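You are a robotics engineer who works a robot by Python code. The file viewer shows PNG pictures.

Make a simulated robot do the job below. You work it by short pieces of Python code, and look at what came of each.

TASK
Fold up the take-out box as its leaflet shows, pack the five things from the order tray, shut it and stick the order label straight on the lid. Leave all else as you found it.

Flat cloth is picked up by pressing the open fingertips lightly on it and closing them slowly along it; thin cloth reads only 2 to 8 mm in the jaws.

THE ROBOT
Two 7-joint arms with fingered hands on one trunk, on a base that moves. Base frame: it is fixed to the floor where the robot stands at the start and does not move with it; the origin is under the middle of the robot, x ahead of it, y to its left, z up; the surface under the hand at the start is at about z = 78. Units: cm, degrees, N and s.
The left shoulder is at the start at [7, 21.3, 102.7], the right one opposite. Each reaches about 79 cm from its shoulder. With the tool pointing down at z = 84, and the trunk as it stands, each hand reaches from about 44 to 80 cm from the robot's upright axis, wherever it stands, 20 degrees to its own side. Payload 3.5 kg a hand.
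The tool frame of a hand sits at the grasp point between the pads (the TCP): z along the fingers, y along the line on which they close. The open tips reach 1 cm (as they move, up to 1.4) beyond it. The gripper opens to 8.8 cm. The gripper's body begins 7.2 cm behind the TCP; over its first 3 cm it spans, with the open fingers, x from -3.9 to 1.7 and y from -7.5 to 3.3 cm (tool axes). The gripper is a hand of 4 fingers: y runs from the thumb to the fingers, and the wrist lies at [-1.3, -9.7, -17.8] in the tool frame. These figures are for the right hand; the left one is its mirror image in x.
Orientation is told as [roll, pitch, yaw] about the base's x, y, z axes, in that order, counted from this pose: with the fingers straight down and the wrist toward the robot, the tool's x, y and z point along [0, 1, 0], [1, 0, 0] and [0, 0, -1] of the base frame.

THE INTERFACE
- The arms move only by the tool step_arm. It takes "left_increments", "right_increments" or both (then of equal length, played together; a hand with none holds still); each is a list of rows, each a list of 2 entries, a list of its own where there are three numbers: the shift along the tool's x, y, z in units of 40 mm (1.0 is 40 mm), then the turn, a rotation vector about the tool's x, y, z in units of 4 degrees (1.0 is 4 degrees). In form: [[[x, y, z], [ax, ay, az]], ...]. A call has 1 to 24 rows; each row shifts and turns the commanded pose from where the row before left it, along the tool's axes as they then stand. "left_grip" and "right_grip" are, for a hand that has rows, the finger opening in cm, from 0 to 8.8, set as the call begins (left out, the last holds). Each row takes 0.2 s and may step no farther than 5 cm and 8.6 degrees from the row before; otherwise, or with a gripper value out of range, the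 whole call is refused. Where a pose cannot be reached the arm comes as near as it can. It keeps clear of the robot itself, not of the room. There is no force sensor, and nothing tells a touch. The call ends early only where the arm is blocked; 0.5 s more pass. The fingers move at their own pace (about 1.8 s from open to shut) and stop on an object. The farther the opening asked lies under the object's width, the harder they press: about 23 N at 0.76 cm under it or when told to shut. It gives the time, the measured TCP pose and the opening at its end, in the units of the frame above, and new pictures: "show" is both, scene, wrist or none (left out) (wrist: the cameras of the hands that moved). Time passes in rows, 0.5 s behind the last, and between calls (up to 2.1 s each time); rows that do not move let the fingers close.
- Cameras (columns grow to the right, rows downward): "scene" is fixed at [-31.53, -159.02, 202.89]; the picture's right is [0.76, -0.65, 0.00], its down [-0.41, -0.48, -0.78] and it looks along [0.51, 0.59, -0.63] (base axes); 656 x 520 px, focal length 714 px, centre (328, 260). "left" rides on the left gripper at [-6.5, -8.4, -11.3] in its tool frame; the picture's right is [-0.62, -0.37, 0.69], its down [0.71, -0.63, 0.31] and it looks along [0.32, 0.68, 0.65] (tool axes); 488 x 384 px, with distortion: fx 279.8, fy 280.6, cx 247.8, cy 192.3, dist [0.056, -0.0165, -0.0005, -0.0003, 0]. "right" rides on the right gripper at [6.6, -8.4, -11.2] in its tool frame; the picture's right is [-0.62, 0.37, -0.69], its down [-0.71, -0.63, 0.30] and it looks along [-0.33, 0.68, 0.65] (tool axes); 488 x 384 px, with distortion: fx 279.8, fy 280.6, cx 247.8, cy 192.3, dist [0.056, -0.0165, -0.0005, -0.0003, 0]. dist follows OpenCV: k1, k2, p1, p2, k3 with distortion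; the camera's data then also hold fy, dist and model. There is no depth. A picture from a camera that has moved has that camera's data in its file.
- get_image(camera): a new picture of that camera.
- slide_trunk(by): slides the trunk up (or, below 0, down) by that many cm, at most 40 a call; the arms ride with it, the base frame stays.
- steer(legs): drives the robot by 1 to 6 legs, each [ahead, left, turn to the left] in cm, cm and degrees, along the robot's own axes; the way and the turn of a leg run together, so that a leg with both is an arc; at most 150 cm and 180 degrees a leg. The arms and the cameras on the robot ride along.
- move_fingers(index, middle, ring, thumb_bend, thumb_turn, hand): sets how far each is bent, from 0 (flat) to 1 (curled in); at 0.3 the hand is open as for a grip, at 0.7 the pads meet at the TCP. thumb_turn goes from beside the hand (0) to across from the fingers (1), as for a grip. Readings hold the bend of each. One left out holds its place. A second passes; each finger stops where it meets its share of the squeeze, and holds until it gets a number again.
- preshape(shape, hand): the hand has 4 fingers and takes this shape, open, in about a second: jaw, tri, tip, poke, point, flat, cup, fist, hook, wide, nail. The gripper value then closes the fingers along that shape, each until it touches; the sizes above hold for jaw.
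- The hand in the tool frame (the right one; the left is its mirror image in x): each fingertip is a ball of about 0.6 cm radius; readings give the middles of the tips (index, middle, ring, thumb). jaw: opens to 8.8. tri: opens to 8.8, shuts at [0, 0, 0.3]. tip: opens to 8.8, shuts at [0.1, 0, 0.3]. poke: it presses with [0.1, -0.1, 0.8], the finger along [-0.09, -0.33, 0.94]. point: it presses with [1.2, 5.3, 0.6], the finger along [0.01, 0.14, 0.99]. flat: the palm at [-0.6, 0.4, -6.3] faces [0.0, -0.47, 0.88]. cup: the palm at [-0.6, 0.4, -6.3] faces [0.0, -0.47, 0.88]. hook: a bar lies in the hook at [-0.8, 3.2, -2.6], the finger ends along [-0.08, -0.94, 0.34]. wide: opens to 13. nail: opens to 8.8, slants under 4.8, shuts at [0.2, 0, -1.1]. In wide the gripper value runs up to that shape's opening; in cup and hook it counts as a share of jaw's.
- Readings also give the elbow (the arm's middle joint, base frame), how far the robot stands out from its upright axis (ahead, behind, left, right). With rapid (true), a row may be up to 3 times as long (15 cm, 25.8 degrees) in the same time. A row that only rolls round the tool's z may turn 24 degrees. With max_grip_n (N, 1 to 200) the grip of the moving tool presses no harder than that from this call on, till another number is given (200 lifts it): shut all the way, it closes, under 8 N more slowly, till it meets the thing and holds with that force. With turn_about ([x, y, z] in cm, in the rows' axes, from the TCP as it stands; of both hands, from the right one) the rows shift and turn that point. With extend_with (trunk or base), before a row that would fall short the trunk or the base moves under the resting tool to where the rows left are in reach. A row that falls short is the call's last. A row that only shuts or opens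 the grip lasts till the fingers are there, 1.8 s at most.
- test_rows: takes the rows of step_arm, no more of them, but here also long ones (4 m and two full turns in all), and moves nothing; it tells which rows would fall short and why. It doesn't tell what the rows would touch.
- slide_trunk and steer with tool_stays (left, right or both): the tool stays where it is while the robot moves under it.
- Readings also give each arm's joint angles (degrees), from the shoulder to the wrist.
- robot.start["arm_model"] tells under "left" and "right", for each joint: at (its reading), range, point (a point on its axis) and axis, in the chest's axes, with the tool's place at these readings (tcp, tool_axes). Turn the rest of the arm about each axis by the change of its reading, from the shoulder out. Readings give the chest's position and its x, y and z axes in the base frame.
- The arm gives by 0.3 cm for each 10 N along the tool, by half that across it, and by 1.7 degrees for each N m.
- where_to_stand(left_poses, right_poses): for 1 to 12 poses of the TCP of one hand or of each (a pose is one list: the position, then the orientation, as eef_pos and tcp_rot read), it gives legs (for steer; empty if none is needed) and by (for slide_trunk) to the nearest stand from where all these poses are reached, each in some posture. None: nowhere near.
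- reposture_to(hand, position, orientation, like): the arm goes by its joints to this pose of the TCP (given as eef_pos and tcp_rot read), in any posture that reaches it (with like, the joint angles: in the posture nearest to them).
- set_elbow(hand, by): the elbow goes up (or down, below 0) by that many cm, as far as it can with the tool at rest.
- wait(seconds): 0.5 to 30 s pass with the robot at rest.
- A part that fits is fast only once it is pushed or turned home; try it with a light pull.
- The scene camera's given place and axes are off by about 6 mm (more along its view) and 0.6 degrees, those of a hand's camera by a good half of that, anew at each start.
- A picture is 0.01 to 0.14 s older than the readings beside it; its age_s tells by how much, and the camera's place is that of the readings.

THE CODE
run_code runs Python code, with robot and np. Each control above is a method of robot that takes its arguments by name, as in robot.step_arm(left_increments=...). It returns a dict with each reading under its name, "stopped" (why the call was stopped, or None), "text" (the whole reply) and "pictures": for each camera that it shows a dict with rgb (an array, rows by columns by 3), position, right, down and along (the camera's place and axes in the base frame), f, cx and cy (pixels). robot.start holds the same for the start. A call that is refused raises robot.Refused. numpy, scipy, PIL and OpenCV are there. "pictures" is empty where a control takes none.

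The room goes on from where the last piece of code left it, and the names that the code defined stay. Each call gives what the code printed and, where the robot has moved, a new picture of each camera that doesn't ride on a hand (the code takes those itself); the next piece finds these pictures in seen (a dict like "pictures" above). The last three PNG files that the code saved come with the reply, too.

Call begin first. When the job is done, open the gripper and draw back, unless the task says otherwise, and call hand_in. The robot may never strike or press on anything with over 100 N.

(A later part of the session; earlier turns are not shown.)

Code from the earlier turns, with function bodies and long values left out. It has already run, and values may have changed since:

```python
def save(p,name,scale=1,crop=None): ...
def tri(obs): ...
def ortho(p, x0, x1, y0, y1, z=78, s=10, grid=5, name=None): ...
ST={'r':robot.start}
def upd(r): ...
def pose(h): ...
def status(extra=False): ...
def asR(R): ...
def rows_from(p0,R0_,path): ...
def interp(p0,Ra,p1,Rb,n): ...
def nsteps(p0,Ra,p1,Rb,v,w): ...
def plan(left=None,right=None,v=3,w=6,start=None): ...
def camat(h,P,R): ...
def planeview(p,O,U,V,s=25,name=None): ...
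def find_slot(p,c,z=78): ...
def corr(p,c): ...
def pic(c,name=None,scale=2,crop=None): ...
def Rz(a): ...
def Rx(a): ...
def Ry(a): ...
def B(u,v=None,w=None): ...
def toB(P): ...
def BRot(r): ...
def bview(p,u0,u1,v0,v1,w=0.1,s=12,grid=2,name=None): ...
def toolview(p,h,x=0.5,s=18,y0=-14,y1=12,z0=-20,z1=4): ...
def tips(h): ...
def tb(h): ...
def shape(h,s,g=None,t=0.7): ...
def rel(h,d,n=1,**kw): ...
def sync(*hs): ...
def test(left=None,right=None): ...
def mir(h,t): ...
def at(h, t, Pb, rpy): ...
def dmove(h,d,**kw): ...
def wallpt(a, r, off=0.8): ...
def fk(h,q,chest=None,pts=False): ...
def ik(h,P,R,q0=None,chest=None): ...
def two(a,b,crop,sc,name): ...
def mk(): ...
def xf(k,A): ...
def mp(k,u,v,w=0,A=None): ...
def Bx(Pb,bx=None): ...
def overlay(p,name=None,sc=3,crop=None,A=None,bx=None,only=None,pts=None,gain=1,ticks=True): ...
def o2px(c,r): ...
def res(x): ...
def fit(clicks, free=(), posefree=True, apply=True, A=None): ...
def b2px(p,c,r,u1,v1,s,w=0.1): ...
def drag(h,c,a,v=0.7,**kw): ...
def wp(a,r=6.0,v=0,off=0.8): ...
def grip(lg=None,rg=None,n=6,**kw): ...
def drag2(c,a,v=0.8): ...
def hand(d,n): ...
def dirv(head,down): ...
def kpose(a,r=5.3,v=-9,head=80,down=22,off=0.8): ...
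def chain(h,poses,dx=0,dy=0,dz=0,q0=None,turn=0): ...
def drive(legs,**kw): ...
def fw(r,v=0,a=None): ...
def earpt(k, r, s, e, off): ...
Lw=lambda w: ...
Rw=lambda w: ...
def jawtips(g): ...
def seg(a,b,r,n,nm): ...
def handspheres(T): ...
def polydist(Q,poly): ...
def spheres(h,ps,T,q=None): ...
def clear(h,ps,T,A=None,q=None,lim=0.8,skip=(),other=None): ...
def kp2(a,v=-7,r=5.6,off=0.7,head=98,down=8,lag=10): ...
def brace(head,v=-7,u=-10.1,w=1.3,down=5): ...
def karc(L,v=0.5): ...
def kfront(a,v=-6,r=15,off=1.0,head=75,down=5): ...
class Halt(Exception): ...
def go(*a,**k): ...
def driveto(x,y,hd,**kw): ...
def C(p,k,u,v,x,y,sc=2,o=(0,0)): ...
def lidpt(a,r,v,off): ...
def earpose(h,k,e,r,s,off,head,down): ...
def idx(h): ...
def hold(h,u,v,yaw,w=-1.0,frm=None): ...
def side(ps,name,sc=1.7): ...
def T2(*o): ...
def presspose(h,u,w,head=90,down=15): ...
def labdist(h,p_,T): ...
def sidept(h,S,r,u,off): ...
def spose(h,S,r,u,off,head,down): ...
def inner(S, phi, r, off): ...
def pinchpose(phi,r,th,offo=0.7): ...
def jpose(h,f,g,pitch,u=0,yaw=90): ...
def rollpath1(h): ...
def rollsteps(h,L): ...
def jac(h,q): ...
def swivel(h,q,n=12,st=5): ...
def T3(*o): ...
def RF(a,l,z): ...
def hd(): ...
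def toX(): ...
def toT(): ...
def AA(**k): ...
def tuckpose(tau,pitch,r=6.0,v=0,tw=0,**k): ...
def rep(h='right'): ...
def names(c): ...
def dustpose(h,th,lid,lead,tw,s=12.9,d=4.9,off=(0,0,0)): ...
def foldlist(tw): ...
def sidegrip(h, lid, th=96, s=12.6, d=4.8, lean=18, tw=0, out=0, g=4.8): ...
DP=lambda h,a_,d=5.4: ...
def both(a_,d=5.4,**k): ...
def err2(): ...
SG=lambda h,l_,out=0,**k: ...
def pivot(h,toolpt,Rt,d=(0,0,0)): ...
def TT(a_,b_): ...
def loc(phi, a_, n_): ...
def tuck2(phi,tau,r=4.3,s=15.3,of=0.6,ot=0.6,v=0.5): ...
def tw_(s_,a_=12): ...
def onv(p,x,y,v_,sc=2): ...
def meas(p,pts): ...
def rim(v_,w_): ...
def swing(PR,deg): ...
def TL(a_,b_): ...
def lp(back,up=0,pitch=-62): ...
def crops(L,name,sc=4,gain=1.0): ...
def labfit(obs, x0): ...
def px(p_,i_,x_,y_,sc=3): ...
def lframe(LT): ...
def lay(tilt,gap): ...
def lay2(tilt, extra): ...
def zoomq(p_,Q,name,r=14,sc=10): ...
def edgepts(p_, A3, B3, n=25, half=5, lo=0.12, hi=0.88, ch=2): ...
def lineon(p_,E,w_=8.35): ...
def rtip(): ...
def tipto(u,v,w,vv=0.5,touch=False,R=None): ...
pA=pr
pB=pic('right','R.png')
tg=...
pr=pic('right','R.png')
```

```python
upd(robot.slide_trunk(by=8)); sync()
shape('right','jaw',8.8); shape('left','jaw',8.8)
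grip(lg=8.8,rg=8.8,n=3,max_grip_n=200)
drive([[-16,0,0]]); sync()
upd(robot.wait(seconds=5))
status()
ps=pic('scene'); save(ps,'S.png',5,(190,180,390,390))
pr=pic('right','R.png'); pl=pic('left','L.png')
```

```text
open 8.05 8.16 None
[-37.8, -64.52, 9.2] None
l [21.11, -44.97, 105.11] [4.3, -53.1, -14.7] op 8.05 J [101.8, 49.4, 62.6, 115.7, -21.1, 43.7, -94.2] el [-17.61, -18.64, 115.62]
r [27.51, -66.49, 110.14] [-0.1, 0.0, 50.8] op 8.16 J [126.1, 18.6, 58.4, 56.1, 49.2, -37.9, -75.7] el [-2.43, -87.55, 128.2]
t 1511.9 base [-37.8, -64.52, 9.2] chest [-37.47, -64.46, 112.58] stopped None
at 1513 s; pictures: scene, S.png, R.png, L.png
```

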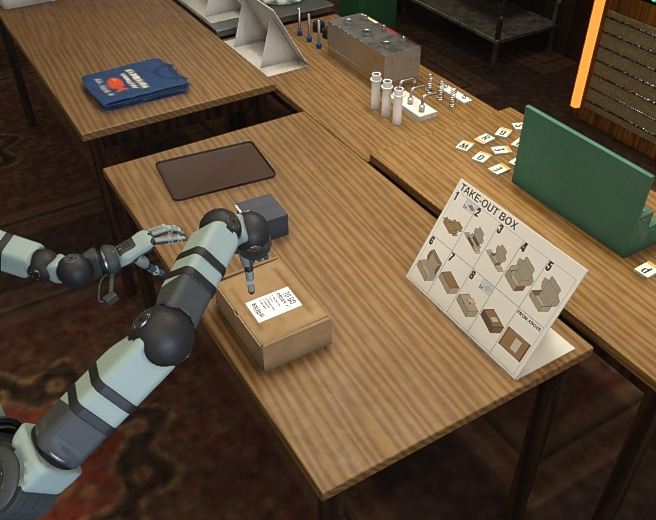

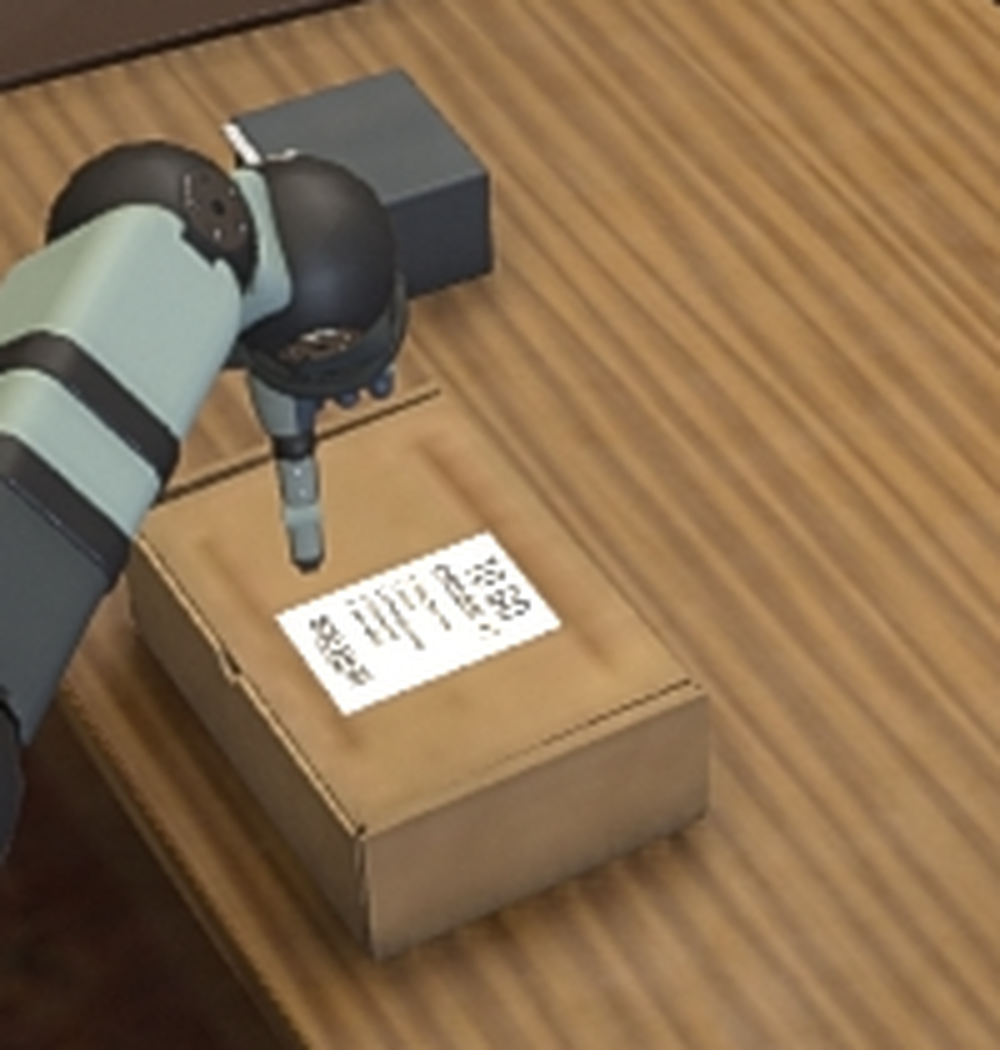

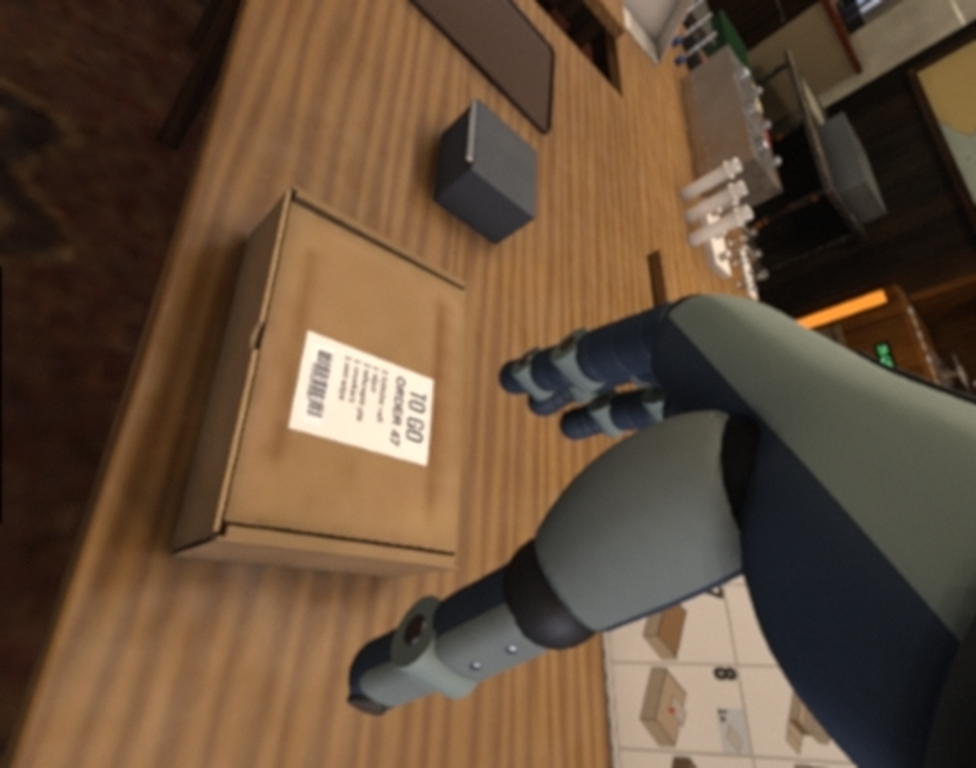

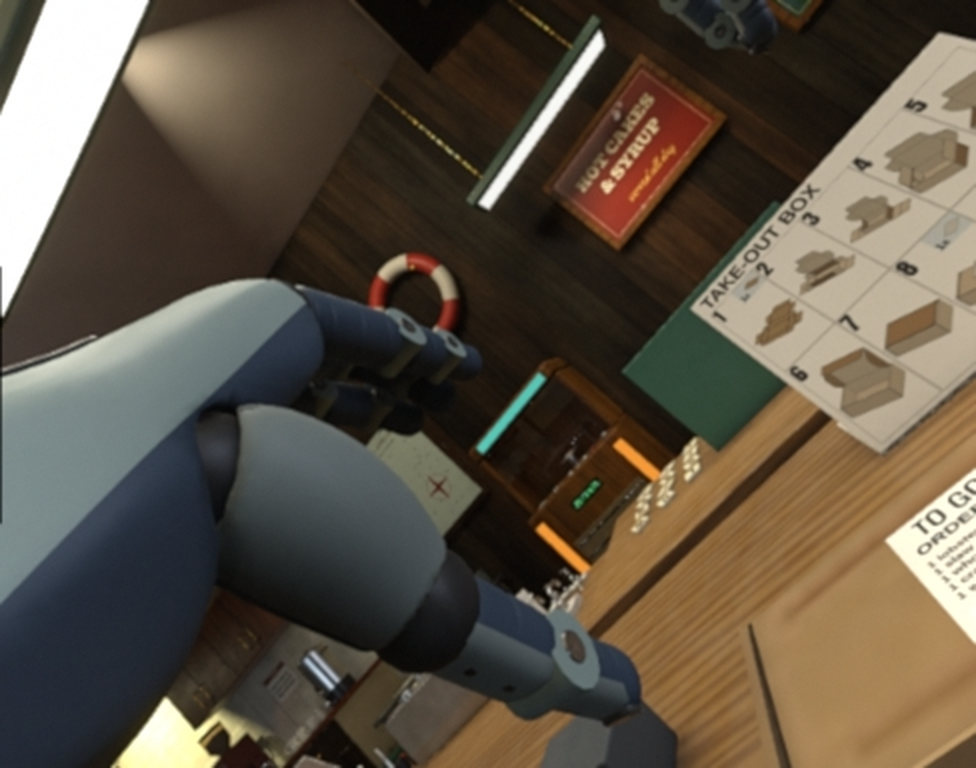

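```python
from PIL import Image as _I
upd(robot.wait(seconds=5))
a_=robot.start['pictures']['scene']['rgb']; b_=robot.get_image(camera='scene')['pictures']['scene']['rgb']
d_=np.clip(np.abs(a_.astype(int)-b_.astype(int))*3,0,255).astype(np.uint8)
_I.fromarray(np.hstack([a_,b_])).save('cmp.png'); _I.fromarray(d_).save('diff.png')
```

```text
at 1521 s; pictures: scene, cmp.png, diff.png
```

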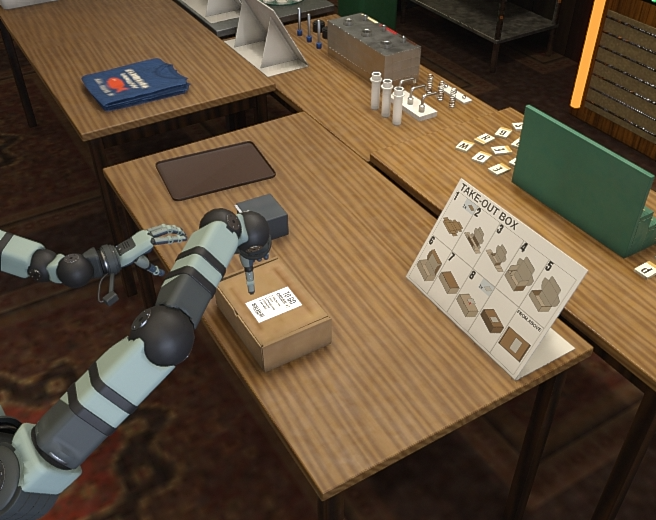

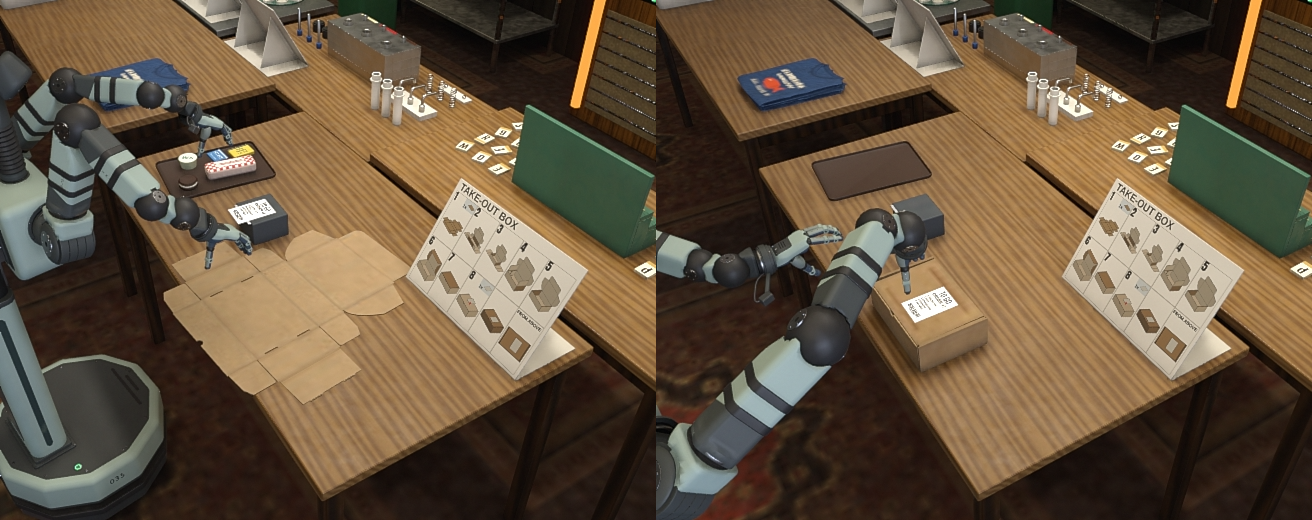

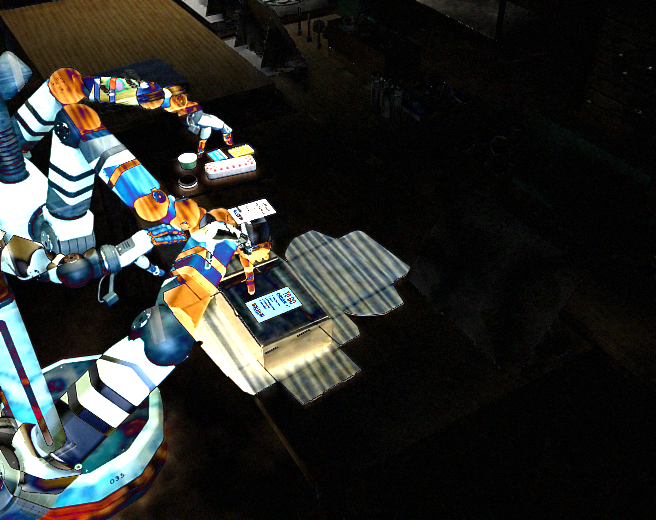

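Request:
hand_in()

```text
Handed in.
```

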